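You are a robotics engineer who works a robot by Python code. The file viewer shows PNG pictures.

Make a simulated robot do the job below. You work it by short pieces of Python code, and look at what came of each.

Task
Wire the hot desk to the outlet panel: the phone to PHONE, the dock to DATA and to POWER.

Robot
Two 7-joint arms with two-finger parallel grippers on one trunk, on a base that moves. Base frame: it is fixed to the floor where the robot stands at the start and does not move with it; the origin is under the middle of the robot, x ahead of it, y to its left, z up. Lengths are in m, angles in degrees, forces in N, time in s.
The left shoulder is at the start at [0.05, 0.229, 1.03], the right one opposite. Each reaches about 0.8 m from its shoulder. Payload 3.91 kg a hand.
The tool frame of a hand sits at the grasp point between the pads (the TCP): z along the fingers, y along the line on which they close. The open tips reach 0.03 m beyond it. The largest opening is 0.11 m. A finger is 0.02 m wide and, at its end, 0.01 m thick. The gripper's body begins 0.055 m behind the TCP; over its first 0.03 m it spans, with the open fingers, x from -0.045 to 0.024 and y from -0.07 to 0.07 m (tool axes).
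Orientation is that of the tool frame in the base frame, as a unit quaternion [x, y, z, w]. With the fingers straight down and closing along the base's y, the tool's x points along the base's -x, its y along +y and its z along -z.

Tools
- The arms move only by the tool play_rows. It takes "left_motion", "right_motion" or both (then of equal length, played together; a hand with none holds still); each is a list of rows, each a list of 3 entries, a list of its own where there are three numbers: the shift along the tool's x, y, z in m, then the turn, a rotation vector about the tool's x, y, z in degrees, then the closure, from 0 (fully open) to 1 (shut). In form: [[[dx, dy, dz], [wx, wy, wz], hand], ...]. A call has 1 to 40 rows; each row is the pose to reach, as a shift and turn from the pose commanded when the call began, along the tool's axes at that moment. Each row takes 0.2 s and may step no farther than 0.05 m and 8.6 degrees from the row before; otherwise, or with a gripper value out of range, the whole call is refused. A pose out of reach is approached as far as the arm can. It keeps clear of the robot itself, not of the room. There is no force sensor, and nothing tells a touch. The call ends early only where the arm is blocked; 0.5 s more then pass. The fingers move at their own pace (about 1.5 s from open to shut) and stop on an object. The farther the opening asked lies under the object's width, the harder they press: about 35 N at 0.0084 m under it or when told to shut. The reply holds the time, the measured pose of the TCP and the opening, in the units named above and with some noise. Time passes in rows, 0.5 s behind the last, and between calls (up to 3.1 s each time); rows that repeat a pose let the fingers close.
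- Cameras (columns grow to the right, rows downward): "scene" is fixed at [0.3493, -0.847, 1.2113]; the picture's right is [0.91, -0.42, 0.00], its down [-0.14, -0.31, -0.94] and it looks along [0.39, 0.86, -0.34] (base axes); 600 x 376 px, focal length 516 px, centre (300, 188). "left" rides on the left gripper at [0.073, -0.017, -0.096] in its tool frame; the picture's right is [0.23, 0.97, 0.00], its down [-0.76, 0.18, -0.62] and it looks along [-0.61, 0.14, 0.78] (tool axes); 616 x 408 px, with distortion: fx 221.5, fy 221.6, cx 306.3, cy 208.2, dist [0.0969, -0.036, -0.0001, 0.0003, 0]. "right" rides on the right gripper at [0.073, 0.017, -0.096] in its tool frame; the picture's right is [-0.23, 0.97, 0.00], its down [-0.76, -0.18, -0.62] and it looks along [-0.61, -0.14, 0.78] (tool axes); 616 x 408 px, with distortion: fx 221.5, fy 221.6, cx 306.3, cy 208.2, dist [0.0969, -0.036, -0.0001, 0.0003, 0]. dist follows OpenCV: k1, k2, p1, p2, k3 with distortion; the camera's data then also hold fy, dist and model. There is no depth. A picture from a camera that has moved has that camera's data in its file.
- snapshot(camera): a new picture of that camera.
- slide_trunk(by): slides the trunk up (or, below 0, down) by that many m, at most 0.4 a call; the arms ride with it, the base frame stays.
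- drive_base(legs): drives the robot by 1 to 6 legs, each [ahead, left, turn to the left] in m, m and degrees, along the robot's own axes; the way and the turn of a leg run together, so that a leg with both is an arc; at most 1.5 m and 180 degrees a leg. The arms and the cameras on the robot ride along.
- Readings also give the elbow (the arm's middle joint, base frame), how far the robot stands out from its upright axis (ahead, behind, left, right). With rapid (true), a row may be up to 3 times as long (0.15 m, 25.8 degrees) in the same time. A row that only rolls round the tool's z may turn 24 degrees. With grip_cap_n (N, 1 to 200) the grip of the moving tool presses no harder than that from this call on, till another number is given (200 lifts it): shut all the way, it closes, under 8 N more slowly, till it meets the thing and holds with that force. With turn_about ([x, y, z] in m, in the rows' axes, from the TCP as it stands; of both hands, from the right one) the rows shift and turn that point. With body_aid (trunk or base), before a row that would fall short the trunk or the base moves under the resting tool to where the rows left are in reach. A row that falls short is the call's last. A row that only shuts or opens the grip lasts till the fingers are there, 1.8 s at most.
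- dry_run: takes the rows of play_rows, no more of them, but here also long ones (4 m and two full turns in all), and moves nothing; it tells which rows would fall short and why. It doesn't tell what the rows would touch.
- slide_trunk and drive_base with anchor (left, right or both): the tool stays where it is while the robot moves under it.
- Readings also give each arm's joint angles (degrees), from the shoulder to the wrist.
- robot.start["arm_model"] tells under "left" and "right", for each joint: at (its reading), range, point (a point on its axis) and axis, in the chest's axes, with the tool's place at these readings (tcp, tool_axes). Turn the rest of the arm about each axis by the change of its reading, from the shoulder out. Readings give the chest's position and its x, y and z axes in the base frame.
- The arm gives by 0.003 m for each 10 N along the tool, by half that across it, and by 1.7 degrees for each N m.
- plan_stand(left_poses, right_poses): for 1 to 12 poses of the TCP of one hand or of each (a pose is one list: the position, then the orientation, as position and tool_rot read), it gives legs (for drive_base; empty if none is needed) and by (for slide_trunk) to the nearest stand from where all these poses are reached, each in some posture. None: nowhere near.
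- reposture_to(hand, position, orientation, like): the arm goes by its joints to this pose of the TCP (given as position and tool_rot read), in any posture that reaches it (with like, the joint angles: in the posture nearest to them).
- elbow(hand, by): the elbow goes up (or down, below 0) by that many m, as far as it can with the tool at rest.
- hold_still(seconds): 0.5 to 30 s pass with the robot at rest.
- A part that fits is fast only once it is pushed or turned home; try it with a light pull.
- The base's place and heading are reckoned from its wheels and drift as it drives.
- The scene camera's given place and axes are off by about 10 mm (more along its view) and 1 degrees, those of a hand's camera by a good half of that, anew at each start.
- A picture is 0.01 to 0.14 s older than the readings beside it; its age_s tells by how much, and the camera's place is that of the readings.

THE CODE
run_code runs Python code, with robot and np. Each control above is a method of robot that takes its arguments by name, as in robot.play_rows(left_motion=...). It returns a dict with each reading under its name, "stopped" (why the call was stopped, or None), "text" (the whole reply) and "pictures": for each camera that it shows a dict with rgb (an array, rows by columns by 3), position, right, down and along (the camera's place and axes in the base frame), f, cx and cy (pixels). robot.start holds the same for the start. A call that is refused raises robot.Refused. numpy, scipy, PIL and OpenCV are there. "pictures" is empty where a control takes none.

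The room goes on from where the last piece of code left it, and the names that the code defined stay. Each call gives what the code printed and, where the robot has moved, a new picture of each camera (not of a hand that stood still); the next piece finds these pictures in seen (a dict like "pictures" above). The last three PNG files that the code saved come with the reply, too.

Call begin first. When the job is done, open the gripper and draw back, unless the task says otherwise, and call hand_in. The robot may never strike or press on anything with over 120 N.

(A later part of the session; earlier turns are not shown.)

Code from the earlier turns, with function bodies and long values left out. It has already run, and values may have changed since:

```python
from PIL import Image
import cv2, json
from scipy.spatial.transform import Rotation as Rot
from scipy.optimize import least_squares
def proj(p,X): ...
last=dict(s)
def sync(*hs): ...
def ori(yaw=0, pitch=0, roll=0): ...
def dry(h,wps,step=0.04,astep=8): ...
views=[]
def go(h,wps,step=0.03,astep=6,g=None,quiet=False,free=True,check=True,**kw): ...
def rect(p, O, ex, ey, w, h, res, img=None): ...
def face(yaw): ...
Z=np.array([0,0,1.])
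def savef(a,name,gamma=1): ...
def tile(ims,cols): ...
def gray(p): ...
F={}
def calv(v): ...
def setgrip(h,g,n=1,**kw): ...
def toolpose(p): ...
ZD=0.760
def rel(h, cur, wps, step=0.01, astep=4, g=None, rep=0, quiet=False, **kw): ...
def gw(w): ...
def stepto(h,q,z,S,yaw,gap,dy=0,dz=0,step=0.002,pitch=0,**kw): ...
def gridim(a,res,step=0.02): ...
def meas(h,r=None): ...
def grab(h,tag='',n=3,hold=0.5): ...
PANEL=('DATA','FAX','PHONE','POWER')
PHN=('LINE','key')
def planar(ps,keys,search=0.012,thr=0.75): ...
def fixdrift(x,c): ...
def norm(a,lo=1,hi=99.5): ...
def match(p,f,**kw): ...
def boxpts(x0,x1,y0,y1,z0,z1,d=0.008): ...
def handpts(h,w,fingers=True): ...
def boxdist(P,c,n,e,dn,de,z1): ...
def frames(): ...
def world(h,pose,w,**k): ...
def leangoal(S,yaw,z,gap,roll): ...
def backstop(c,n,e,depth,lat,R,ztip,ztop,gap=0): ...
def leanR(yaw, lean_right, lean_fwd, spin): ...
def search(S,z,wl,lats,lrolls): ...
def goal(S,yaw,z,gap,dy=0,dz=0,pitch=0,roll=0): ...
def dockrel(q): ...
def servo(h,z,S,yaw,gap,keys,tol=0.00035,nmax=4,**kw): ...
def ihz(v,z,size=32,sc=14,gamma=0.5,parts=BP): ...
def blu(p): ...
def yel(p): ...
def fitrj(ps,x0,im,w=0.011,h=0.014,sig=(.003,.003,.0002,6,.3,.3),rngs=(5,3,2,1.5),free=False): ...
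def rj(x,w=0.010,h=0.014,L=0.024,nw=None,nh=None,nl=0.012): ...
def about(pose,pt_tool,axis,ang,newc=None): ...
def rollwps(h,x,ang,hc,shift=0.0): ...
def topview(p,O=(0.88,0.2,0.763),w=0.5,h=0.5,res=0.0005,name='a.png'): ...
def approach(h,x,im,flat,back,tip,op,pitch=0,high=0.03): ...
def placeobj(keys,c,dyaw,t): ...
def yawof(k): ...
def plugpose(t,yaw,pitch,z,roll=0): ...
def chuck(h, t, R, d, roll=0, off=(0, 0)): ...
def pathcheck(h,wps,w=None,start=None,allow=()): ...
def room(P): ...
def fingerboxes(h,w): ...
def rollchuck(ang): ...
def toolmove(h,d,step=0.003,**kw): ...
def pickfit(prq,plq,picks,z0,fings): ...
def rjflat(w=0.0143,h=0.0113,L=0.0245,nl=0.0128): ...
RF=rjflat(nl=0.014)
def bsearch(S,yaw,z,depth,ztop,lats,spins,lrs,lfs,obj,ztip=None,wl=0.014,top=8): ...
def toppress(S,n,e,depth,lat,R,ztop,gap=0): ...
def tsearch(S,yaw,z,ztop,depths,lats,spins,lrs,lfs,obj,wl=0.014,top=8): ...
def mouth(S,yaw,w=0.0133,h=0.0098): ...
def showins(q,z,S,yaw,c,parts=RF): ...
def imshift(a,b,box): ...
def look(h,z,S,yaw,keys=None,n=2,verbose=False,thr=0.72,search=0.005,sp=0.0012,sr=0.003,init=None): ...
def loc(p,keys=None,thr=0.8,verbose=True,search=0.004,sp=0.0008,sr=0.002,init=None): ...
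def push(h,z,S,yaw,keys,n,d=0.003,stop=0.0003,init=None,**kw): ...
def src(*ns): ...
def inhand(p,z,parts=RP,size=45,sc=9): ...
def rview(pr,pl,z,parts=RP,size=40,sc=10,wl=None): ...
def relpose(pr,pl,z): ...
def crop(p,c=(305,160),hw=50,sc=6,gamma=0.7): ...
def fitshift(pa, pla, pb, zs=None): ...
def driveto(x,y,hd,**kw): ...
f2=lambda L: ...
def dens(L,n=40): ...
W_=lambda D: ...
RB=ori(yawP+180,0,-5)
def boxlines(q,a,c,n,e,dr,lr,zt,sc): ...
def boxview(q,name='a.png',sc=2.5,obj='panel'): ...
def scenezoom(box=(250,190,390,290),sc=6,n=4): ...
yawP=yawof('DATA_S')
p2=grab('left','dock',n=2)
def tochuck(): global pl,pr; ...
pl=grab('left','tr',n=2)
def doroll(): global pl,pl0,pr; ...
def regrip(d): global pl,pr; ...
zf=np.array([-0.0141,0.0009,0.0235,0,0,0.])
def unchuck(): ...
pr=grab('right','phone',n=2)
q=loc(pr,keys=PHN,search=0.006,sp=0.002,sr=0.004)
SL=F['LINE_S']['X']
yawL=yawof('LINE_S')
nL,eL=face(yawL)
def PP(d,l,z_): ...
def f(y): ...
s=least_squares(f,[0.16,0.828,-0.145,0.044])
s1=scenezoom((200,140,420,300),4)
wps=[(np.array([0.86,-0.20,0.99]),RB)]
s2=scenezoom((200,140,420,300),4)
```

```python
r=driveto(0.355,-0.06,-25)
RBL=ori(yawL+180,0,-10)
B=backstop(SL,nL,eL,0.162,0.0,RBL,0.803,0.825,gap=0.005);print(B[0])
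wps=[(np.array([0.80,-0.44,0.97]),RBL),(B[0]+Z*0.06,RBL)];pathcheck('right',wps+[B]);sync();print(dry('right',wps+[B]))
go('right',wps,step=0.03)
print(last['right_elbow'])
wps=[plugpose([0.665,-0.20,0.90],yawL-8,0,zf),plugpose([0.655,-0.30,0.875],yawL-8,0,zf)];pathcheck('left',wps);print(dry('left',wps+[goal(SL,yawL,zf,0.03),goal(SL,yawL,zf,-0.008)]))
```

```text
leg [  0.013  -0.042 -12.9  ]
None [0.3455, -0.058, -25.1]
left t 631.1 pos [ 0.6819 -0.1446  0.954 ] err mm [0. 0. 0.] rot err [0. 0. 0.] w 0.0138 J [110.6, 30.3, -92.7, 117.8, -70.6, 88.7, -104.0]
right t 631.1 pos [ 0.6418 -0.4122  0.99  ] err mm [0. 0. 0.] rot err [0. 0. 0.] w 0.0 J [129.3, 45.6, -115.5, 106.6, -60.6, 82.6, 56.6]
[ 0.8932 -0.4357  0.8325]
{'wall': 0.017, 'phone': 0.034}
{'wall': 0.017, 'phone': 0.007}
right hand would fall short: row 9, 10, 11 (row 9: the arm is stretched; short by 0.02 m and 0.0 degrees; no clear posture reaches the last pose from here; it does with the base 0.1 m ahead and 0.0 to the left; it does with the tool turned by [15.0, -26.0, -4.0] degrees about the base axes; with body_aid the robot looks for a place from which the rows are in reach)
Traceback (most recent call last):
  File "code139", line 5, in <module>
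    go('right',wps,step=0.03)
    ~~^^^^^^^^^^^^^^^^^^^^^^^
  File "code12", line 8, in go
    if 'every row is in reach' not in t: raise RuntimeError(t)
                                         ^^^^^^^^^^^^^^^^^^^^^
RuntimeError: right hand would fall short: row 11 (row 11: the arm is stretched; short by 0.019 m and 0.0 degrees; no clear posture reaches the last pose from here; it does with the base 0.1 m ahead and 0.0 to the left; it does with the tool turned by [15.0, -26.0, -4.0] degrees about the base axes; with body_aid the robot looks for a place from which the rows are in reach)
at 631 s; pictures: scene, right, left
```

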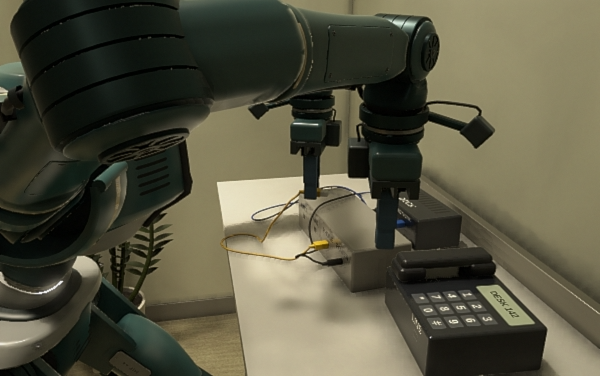

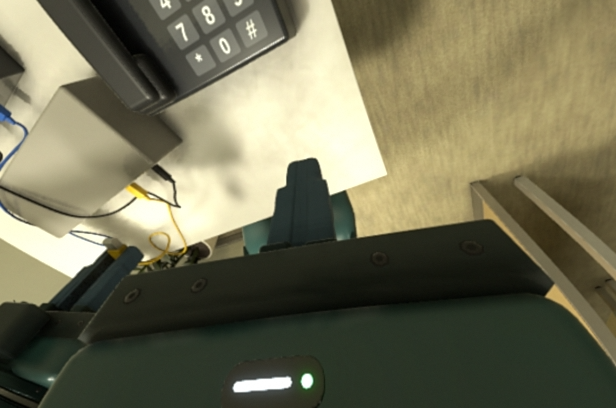

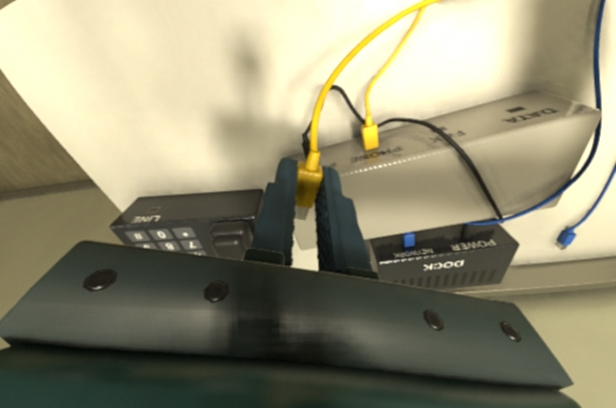

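```python
RBL=ori(yawL+90,0,0);RBL=Rot.from_rotvec(nL*np.radians(8))*RBL
print('wrist lean',(RBL.apply([0,0,-1])@eL).round(3),'camera side',(RBL.apply([1,0,0])@eL).round(2))
B=backstop(SL,nL,eL,0.162,0.0,RBL,0.806,0.825,gap=0.005);print(B[0],room(world('right',B,0)))
wps=[(np.array([0.76,-0.49,0.98]),RBL)];pathcheck('right',wps);go('right',wps,step=0.03)
print(last['right_elbow'])
wps=[plugpose([0.655,-0.21,0.91],yawL-12,0,zf),plugpose([0.635,-0.31,0.885],yawL-8,0,zf)];pathcheck('left',wps);go('left',wps,step=0.02)
print(last['left_elbow'])
p1=grab('left','phone',n=2)
```

```text
wrist lean 0.139 camera side 0.99
[ 0.8935 -0.4347  0.8357] {'wall': 0.052, 'rail': 0.064, 'dock': 0.287, 'panel': 0.181, 'phone': -0.0, 'handset': 0.058, 'desk': 0.045}
right t 634.6 pos [ 0.76   -0.4907  0.9793] err mm [ 0.  -0.7 -0.7] rot err [-0.2 -0.2 -0.2] w 0.0 J [120.4, 28.3, -124.0, 66.3, -50.9, 82.9, 108.4]
[0.4608, -0.5162, 1.1801]
left t 637.6 pos [ 0.6233 -0.3052  0.909 ] err mm [ 1.6 -0.1  0.5] rot err [ 0.1  0.1 -0.2] w 0.0138 J [105.5, -1.9, -96.2, 91.0, -74.4, 83.4, -87.5]
[0.75, -0.0314, 1.1299]
at 638 s; pictures: scene, right, left
```

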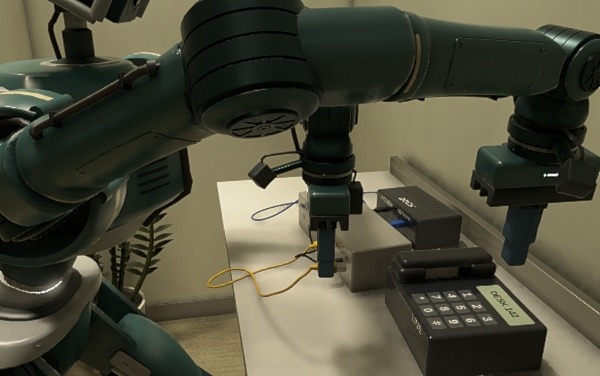

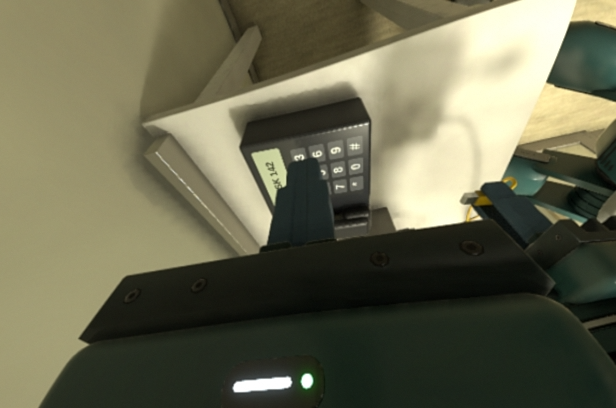

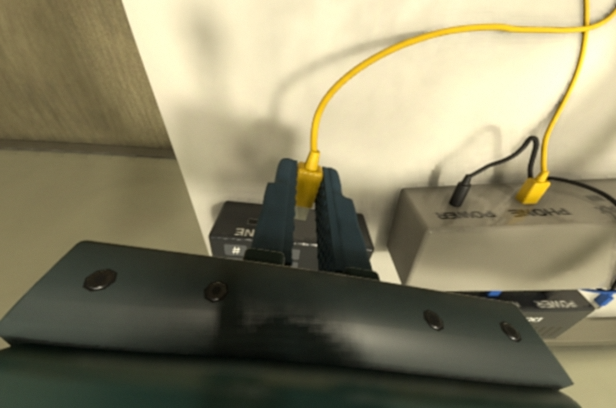

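```python
r=driveto(0.39,-0.052,-20.5)
wps=[plugpose([0.675,-0.325,0.865],yawL,0,zf)];pathcheck('left',wps);go('left',wps,step=0.02)
p1=grab('left','phone',n=2);pr=grab('right','phone',n=2,hold=0)
wps=[plugpose([0.665,-0.40,0.85],yawL,0,zf)];pathcheck('left',wps);go('left',wps,step=0.02)
p2=grab('left','phone',n=2)
x,c=planar([p1,p2,pr],PHN,search=0.016)
print(last['left_elbow'],last['right_elbow'])
savef(tile([cv2.resize(p['rgb'][::-1,::-1],None,fx=1.6,fy=1.6,interpolation=cv2.INTER_CUBIC) for p in (p1,p2)],2),'a.png',0.7)
```

```text
leg [0.038 0.025 4.6  ]
None [0.3928, -0.0535, -20.8]
left t 639.3 pos [ 0.6882 -0.274   0.9089] err mm [0. 0. 0.] rot err [0. 0. 0.] w 0.0138 J [105.5, -1.9, -96.2, 91.0, -74.4, 83.4, -87.5]
right t 639.3 pos [ 0.8395 -0.4466  0.9787] err mm [0. 0. 0.] rot err [0. 0. 0.] w 0.0 J [120.5, 28.4, -124.0, 66.3, -50.9, 82.9, 108.4]
left t 640.3 pos [ 0.6616 -0.3212  0.8881] err mm [ 0.4  0.8 -0.4] rot err [ 0.2 -0.   0.1] w 0.0138 J [103.3, -12.3, -97.4, 80.8, -75.3, 82.5, -83.7]
Traceback (most recent call last):
  File "code141", line 4, in <module>
    wps=[plugpose([0.665,-0.40,0.85],yawL,0,zf)];pathcheck('left',wps);go('left',wps,step=0.02)
                                                                       ~~^^^^^^^^^^^^^^^^^^^^^^
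  File "code12", line 8, in go
    if 'every row is in reach' not in t: raise RuntimeError(t)
                                         ^^^^^^^^^^^^^^^^^^^^^
RuntimeError: left hand would fall short: row 4 (row 4: joint 2 at its end (1 is at the shoulder); short by 0.019 m and 0.0 degrees; no clear posture reaches the last pose from here; it does with the base -0.071 m ahead and -0.071 to the left; it does with the tool turned by [-14.0, 4.0, 0.0] degrees about the base axes; with body_aid the robot looks for a place from which the rows are in reach)
at 641 s; pictures: scene, right, left
```

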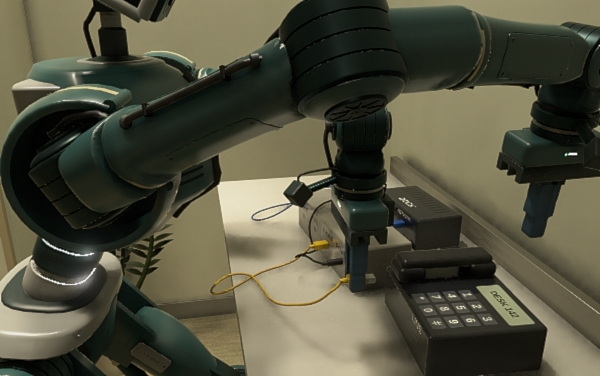

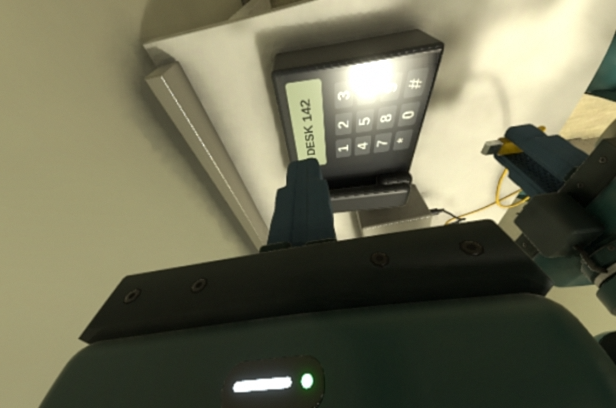

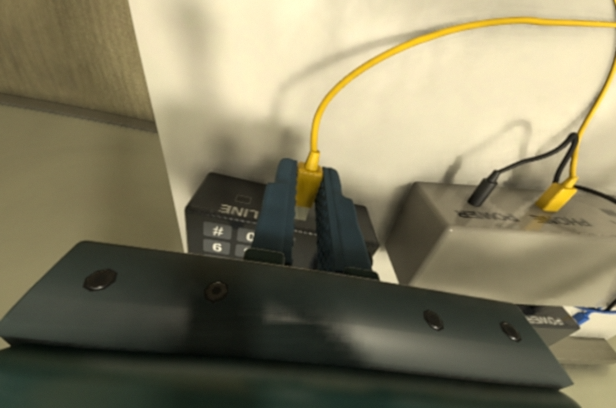

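```python
x,c=planar([p1,pr],PHN,search=0.016)
sync()
for g_ in (0.04,0.025,0.016,0.0,-0.012):
    print(g_,dry('left',[goal(SL,yawL,zf,g_,dz=0.02),goal(SL,yawL,zf,g_)])[:130])
print(dry('right',[(B[0]+Z*0.05,RBL),B]))
print(last['chest position'],last['trunk travel left (down, up)'],last['left_elbow'],last['right_elbow'])
```

```text
n 10 camera shift mm [ 5.18  3.1  -0.2 ] yaw 0.5 med px 0.052
0.04 every row is in reach
0.025 every row is in reach
0.016 every row is in reach
0.0 every row is in reach
-0.012 every row is in reach
every row is in reach
[0.3922, -0.0514, 1.0481] [-0.268, 0.235] [0.761, -0.0382, 1.1131] [0.5402, -0.4958, 1.1795]
at 641 s; pictures: scene
```

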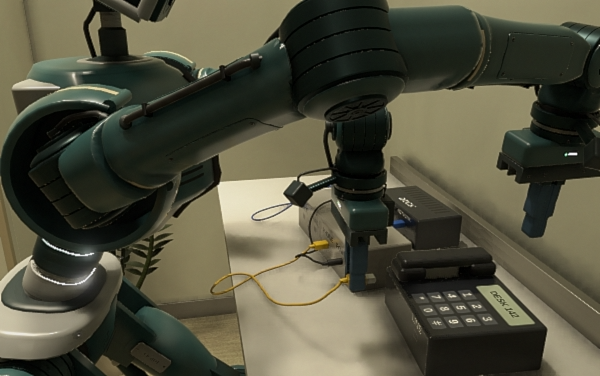

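```python
fixdrift(x,c)
r=driveto(0.40,-0.058,-25)
wps=[plugpose([0.68,-0.325,0.86],yawL,0,zf)];pathcheck('left',wps);go('left',wps,step=0.02)
p1=grab('left','phone',n=2);pr=grab('right','phone',n=2,hold=0)
wps=[plugpose([0.69,-0.345,0.835],yawL,0,zf)];pathcheck('left',wps);go('left',wps,step=0.02)
p2=grab('left','phone',n=2)
x,c=planar([p1,p2,pr],PHN,search=0.012);fixdrift(x,c)
print(last['left_elbow'],last['right_elbow'])
savef(tile([cv2.resize(p['rgb'][::-1,::-1],None,fx=1.6,fy=1.6,interpolation=cv2.INTER_CUBIC) for p in (p1,p2)],2),'a.png',0.7)
wps=[(B[0]+Z*0.04,RBL)];pathcheck('right',wps);go('right',wps,step=0.02)
pr=grab('right','brace',n=2);q=loc(pr,keys=PHN,search=0.005,sp=0.002,sr=0.004)
a=cv2.resize(q['rgb'],None,fx=3,fy=3,interpolation=cv2.INTER_CUBIC);a=(255*(a/255.)**0.6).astype(np.uint8)
boxlines(q,a,*frames()[2],(0,0.161),(-0.138,0.0445),0.825,3);Image.fromarray(a[:850,300:1700]).save('b.png')
```

```text
leg [ 0.008 -0.002 -4.2  ]
None [0.4012, -0.0585, -24.8]
left t 641.8 pos [ 0.6518 -0.3424  0.8887] err mm [0. 0. 0.] rot err [0. 0. 0.] w 0.0138 J [103.3, -12.3, -97.4, 80.8, -75.3, 82.5, -83.8]
right t 641.8 pos [ 0.8215 -0.4805  0.9783] err mm [0. 0. 0.] rot err [0. 0. 0.] w 0.0 J [120.5, 28.4, -123.9, 66.3, -50.9, 82.8, 108.4]
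left t 642.6 pos [ 0.6653 -0.3225  0.8832] err mm [-0.9 -0.6 -0.3] rot err [ 0.1 -0.1 -0.1] w 0.0138 J [103.3, -7.8, -98.3, 85.9, -76.0, 81.3, -79.8]
left t 643.9 pos [ 0.6752 -0.3415  0.8585] err mm [-1.   0.5 -0. ] rot err [-0.1  0.2 -0.2] w 0.0138 J [100.0, -10.4, -100.4, 79.7, -77.7, 79.7, -83.3]
n 11 camera shift mm [ 0.51  0.21 -0.03] yaw 0.12 med px 0.045
[0.778, -0.0624, 1.0973] [0.5135, -0.5108, 1.1798]
{'phone': 0.018}
right t 646.2 pos [ 0.8925 -0.4336  0.8771] err mm [-0.9  1.2  1.4] rot err [-0.2 -0.3  0.1] w 0.0 J [105.2, 14.4, -123.1, 51.0, -52.1, 75.1, 108.7]
view 264 shift [-0.38  1.11 -0.97] rot [ 0.04 -0.03 -0.01] rms 0.104 ['key00', 'key01', 'key02', 'key03', 'key10', 'key11', 'key12', 'key13', 'key20', 'key21', 'key22', 'key23']
at 647 s; pictures: scene, right, left, a.png, b.png
```

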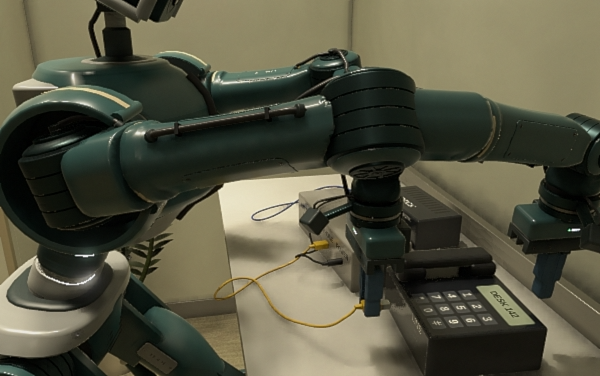

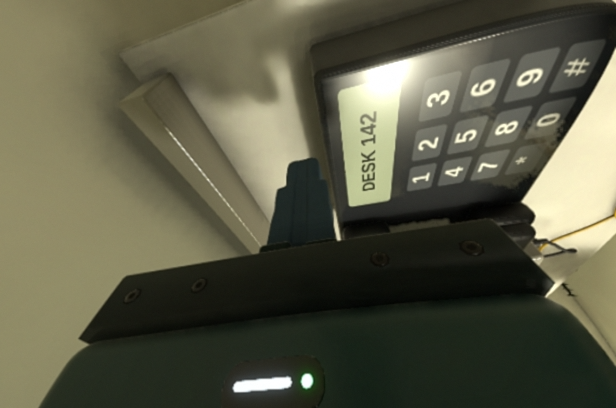

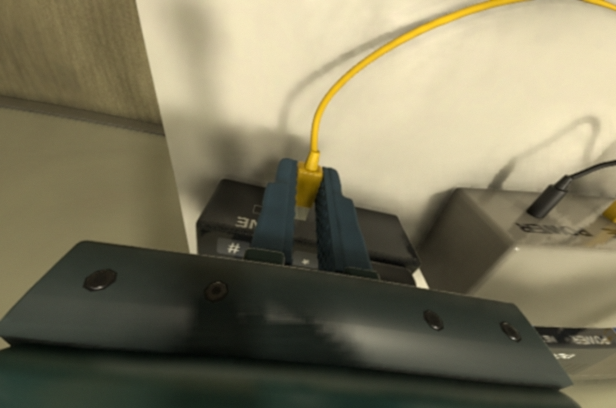

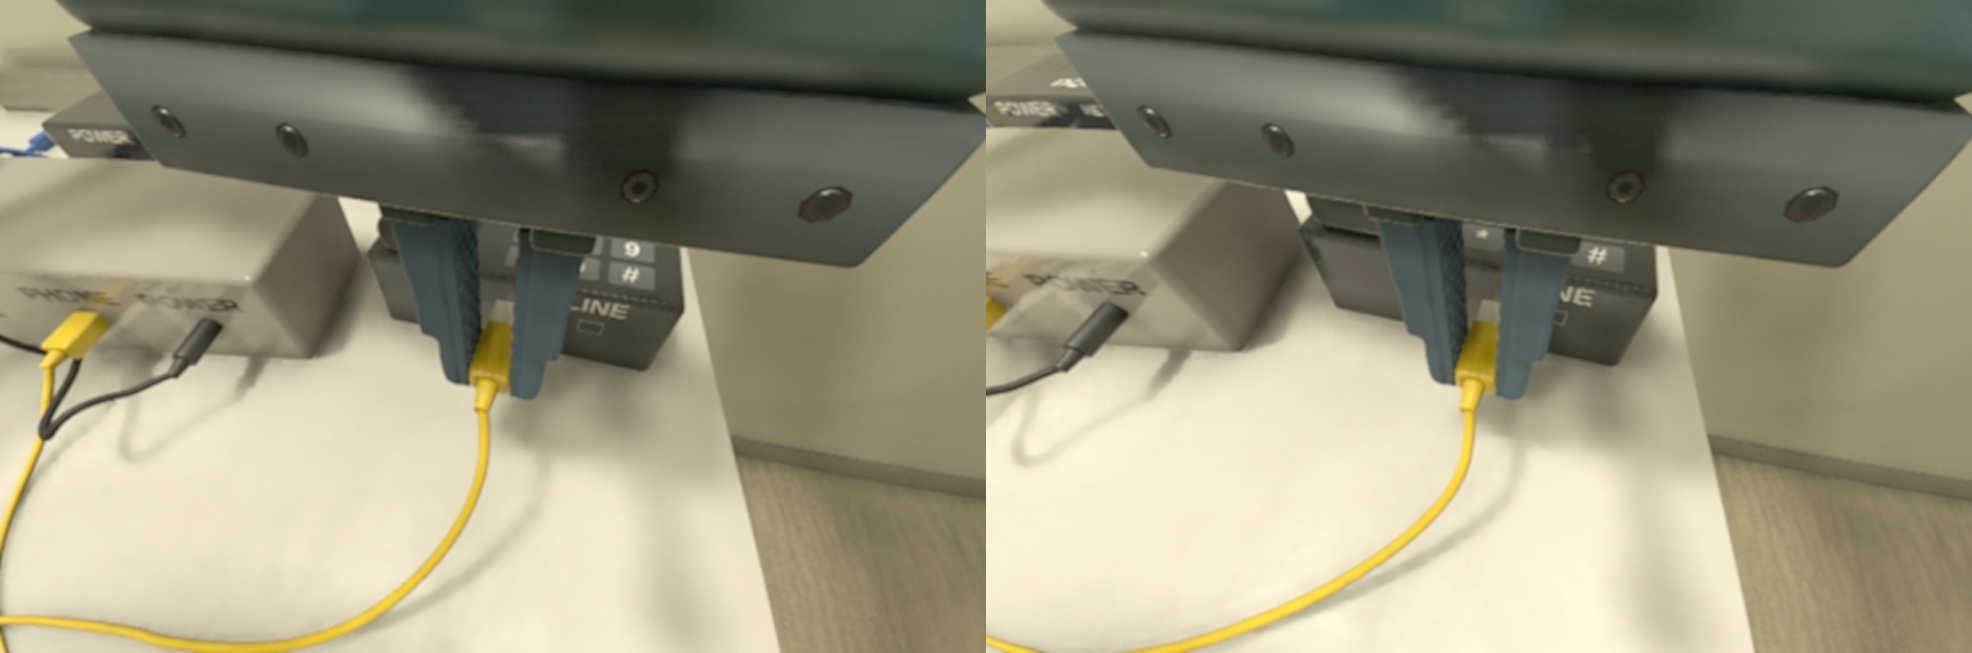

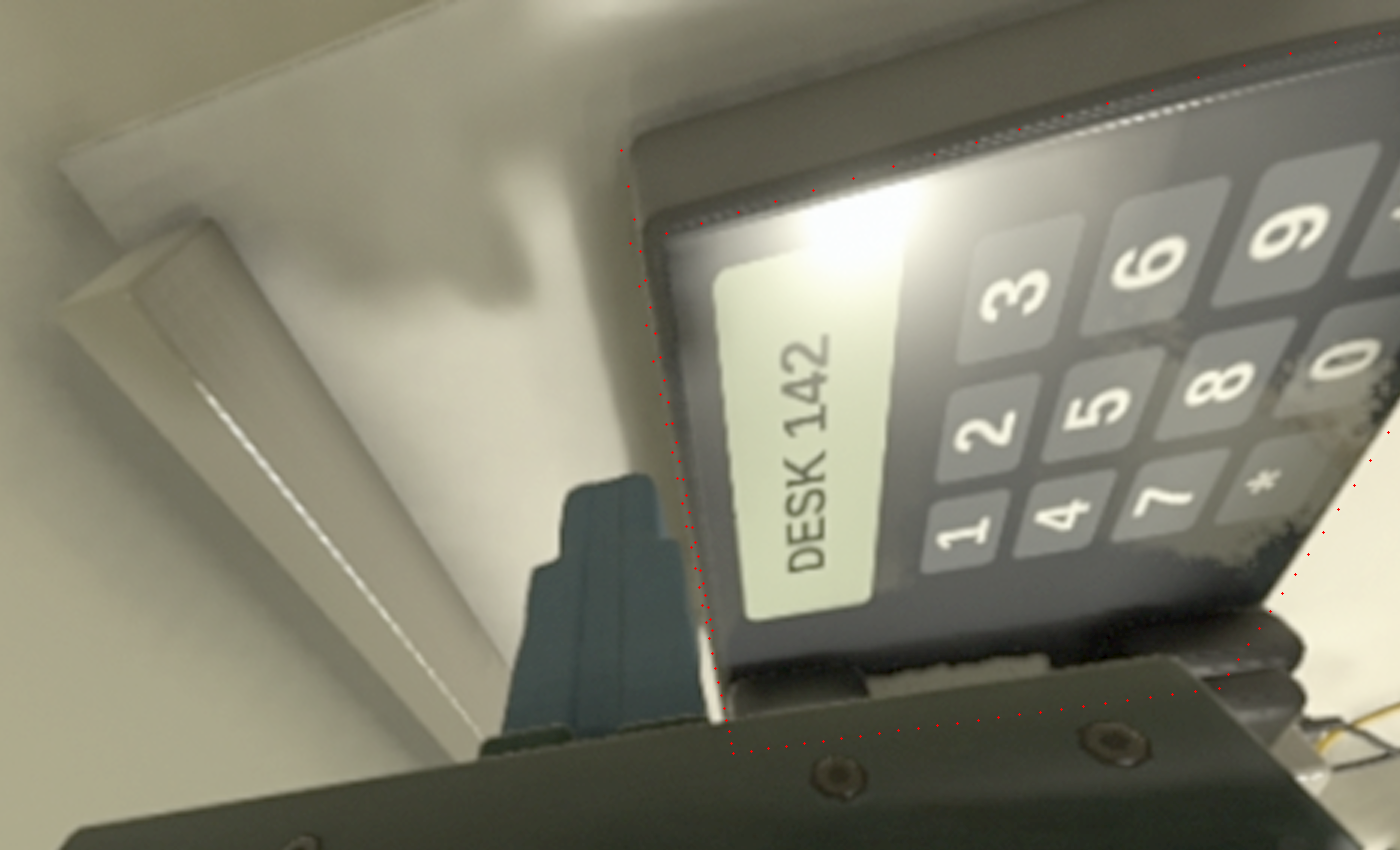

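```python
B=backstop(SL,nL,eL,0.161,0.0,RBL,0.809,0.825,gap=0.005)
wps=[B];pathcheck('right',wps,allow=('phone',));rel('right',toolpose(q),wps,step=0.008,rep=1)
pr=grab('right','brace',n=2);qr=loc(pr,keys=PHN,search=0.005,sp=0.002,sr=0.004)
tp,tR=toolpose(qr);print('tcp depth',(tp-SL)@nL,'lat',(tp-SL)@eL,'z',tp[2])
a=cv2.resize(qr['rgb'],None,fx=4,fy=4,interpolation=cv2.INTER_CUBIC);a=(255*(a/255.)**0.6).astype(np.uint8)
boxlines(qr,a,*frames()[2],(0,0.161),(-0.138,0.0445),0.825,4);Image.fromarray(a[200:1050,900:1700]).save('b.png')
wps=[goal(SL,yawL,zf,0.032,dy=0.03,dz=0.004)];pathcheck('left',wps);go('left',wps,step=0.015)
q,e_,ok=look('left',zf,SL,yawL,PHN,verbose=True)
savef(gridim(norm(np.log(5+rect(q,SL,eL,Z,0.09,0.06,0.0001,gray(q))[0].clip(0)),1,92),0.0001,0.01),'a.png')
```

```text
{'phone': 0.001}
right asked [ -0.   -1.3 -36.6] got [  0.9  -2.9 -36.2] rot [ 0.26  0.63 -0.21] w 0.0
view 265 shift [ 0.01  1.04 -0.28] rot [ 0.05  0.02 -0.14] rms 0.169 ['key00', 'key01', 'key11', 'key12', 'key13', 'key21', 'key22', 'key23']
tcp depth 0.17635877622764037 lat 0.003878646621721696 z 0.839525367866658
{'phone': 0.036, 'handset': 0.01, 'desk': 0.037}
left t 649.5 pos [ 0.6893 -0.342   0.8261] err mm [ 1.1 -0.8 -0.6] rot err [-0.3 -0.3  0.5] w 0.0138 J [97.0, -9.9, -103.4, 78.9, -80.5, 77.0, -84.0]
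no features
NOT LOCATED
gap 29.4 left 30.3 up 4.9 mm | yaw 0.5 pitch 0.3 roll -0.2
at 650 s; pictures: scene, right, left, b.png, a.png
```

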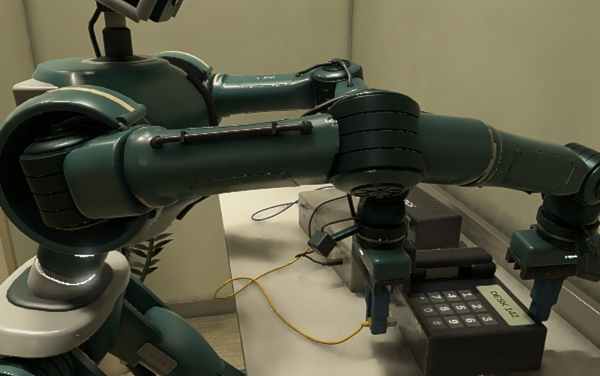

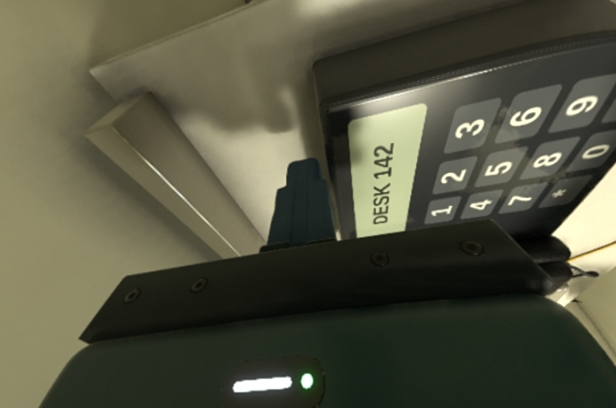

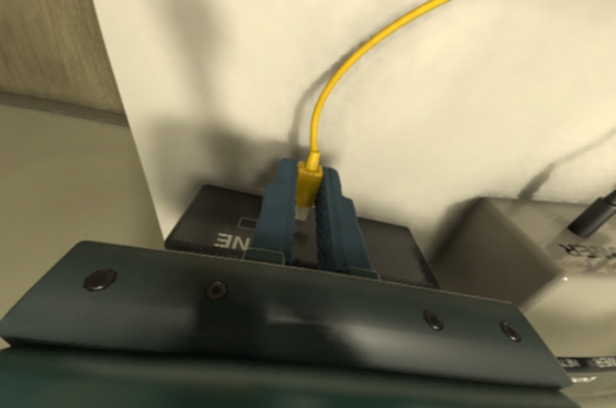

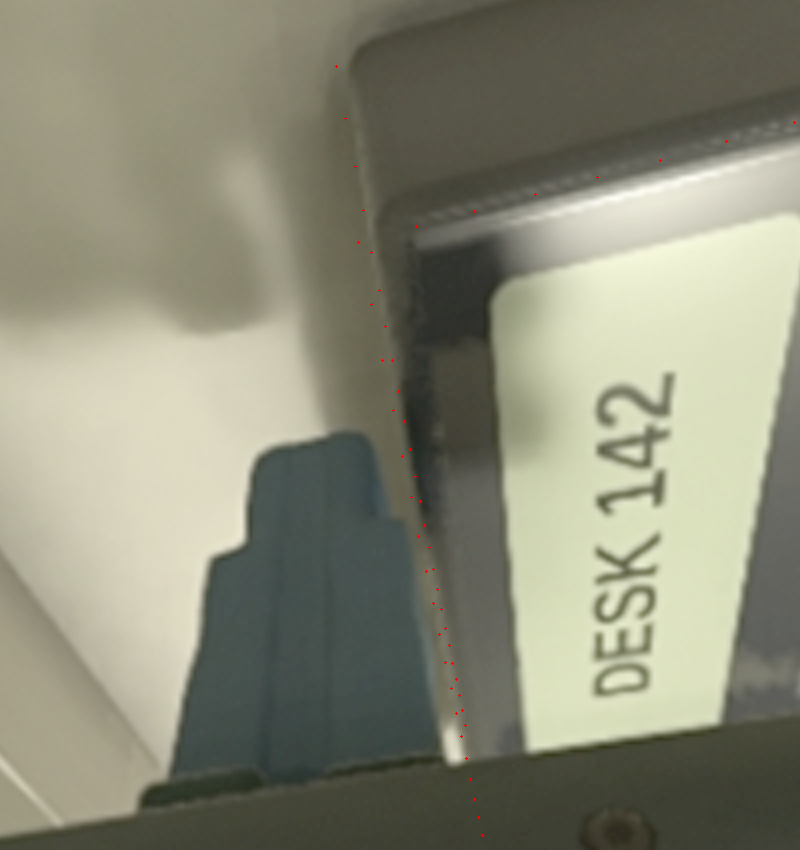

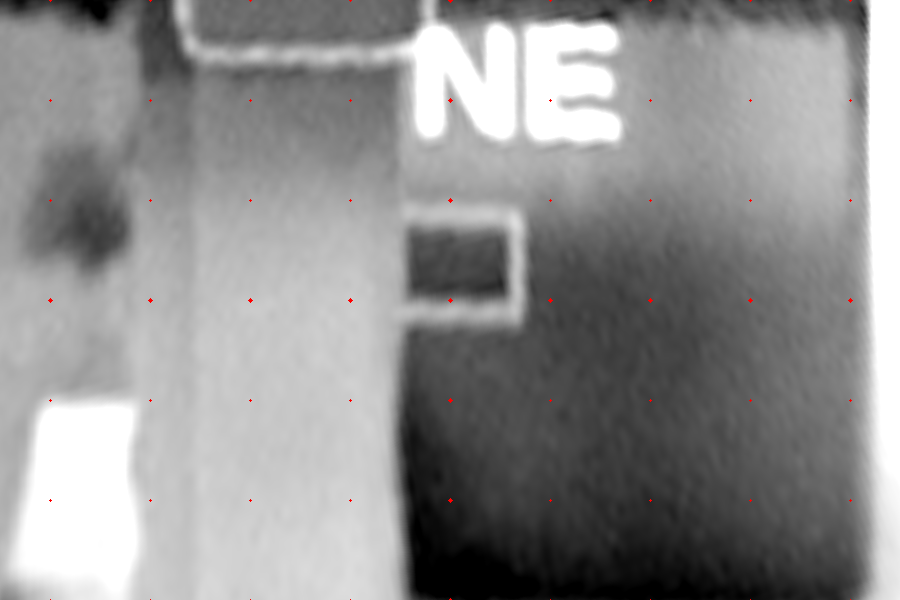

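```python
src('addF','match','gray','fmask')
for i in (261,263):
    print(i,views[i]['tp'])
    loc(views[i],keys=PHN,search=0.005,sp=0.0012,sr=0.002,thr=0.7)
    loc(views[i],keys=PHN+PANEL,search=0.005,sp=0.0012,sr=0.002,thr=0.7)
for k in ('LINE','LINEt','LINE_S'): print(k,{a:b for a,b in F[k].items() if a not in('ref',) and np.size(b)<10})
ims=[gridim(norm(np.log(5+rect(calv(i),SL-eL*0.045,eL,Z,0.24,0.11,0.00015,gray(views[i]))[0].clip(0)),1,97),0.00015,0.01) for i in (261,263)]
savef(tile(ims,1),'a.png')
```

```text
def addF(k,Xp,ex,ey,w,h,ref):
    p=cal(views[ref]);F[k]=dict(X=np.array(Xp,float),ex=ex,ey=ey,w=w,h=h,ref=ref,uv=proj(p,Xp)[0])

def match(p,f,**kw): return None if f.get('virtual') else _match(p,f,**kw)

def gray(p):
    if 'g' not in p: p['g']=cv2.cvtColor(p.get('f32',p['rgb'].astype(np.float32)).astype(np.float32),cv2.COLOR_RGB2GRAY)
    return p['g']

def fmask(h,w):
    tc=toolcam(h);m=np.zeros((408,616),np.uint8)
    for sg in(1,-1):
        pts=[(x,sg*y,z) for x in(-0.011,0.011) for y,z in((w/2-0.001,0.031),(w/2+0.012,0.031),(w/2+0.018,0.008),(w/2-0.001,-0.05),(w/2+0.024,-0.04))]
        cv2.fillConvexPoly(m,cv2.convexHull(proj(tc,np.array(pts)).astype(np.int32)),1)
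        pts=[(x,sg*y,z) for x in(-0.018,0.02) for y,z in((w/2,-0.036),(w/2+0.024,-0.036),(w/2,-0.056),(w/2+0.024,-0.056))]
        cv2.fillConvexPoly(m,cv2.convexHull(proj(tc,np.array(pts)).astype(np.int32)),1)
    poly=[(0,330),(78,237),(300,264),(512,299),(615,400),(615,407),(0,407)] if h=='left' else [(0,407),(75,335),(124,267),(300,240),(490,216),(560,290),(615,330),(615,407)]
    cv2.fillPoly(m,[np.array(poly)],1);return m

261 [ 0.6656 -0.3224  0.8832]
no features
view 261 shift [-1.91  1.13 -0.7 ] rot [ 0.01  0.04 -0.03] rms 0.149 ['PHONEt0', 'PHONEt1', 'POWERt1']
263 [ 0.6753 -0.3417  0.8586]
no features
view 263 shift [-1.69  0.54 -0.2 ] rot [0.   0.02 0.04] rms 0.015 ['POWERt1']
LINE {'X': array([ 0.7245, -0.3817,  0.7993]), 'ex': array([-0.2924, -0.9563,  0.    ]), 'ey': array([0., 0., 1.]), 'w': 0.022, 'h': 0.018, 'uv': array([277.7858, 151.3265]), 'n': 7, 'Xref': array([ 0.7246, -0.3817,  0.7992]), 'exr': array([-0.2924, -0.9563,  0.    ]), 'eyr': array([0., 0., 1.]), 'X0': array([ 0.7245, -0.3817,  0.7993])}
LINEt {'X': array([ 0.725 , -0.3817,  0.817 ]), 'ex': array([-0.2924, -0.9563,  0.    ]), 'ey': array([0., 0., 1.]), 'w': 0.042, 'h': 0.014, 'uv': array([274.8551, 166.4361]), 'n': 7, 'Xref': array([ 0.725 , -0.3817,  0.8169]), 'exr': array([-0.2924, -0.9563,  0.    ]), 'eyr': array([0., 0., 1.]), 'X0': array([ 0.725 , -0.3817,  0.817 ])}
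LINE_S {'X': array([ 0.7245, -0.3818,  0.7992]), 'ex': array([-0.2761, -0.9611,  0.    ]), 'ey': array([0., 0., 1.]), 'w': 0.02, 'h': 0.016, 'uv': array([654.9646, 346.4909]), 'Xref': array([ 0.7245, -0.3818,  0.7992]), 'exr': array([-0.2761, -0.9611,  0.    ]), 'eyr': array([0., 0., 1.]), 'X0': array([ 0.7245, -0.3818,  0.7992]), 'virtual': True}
at 650 s; pictures: a.png
```

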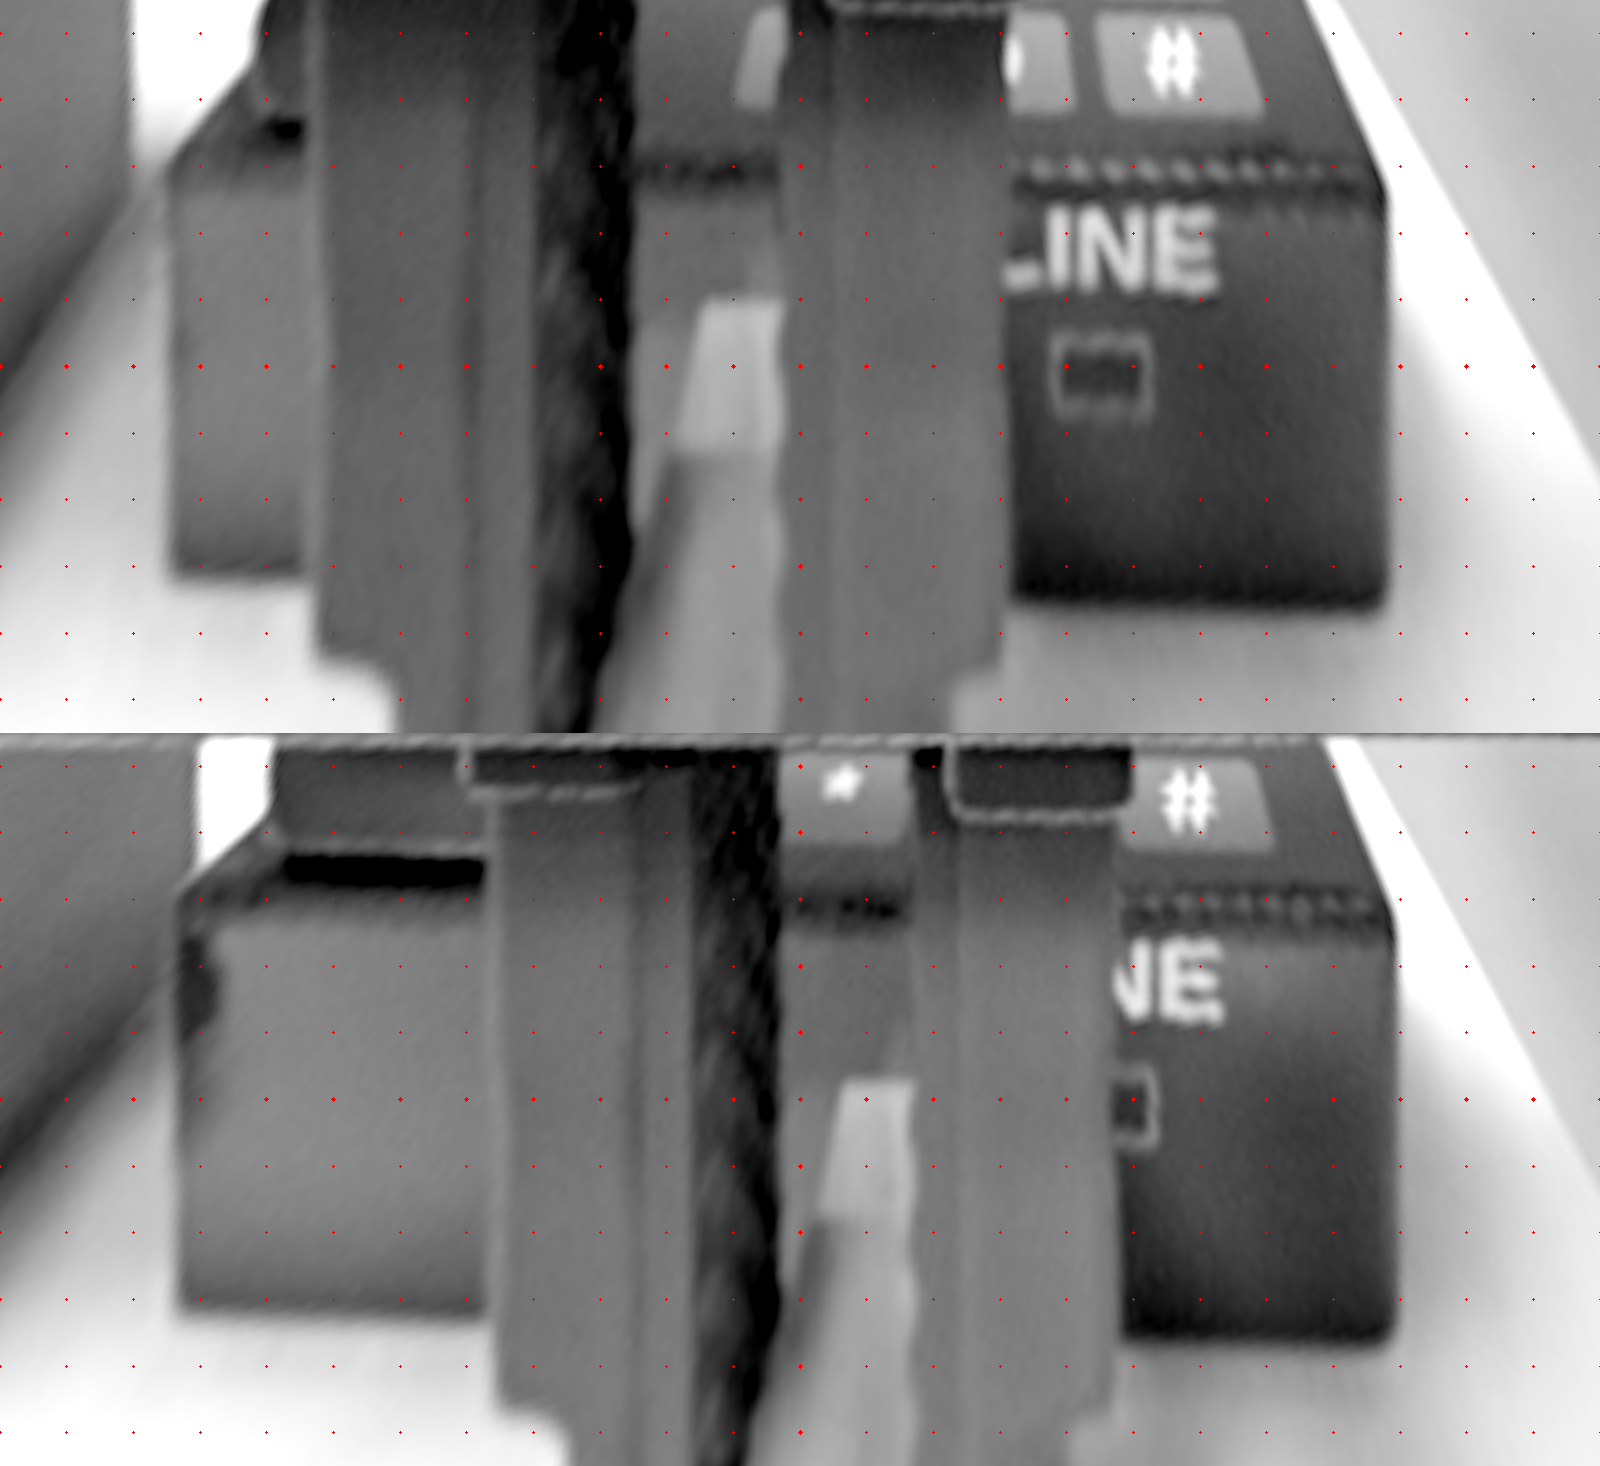

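```python
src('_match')
wps=[goal(SL,yawL,zf,0.05,dy=0.04,dz=0.035),goal(SL,yawL,zf,0.058,dy=0.072,dz=0.045)];pathcheck('left',wps);go('left',wps,step=0.015)
qA,e_,ok=look('left',zf,SL,yawL,PHN,verbose=True,n=3)
wps=[goal(SL,yawL,zf,0.043,dy=0.06,dz=0.012)];pathcheck('left',wps);stepto('left',qA,zf,SL,yawL,0.043,dy=0.06,dz=0.012,step=0.01)
qB,e_,ok=look('left',zf,SL,yawL,PHN,verbose=True,n=3)
def faceim(q,w=0.24,h=0.11,res=0.00015,c=None): return gridim(norm(rect(q,SL-eL*0.045 if c is None else c,eL,Z,w,h,res,gray(q))[0].clip(0),1,85),res,0.01)
savef(tile([faceim(qA),faceim(qB)],1),'a.png')
```

```text
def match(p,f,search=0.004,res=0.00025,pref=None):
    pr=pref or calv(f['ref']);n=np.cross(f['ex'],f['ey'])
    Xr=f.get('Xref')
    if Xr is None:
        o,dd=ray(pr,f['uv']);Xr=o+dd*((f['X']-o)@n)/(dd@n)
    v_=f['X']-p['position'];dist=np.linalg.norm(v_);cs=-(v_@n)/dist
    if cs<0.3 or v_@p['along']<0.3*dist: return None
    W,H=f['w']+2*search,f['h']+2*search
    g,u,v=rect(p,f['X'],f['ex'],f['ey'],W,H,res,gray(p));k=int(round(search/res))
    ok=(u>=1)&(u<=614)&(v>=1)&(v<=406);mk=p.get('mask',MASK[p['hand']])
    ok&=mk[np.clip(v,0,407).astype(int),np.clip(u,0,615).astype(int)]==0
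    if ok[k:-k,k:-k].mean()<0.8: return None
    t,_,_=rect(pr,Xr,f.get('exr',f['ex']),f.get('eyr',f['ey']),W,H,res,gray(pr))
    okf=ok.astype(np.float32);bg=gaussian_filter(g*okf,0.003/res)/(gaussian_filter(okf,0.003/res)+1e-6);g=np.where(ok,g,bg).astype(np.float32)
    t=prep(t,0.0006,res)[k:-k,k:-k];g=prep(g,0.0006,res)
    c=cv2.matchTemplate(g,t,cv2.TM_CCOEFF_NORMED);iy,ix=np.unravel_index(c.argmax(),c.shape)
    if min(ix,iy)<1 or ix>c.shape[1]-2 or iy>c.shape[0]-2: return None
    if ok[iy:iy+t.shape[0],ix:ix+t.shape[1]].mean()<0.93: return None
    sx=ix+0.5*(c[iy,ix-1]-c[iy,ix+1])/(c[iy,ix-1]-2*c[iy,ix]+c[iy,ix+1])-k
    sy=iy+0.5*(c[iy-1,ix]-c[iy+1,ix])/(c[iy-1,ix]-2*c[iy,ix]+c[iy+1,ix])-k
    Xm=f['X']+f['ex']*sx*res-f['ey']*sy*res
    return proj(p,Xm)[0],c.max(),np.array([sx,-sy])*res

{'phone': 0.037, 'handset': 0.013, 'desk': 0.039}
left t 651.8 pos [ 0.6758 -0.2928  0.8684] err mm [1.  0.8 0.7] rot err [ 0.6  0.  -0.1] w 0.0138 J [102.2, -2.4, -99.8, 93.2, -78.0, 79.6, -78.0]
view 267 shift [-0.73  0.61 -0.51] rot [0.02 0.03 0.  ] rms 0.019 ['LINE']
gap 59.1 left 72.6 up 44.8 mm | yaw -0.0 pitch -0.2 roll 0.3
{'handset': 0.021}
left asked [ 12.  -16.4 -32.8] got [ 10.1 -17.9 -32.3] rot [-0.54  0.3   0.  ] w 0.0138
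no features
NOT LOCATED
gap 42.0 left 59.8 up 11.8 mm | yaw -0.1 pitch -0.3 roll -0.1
at 654 s; pictures: scene, left, a.png
```

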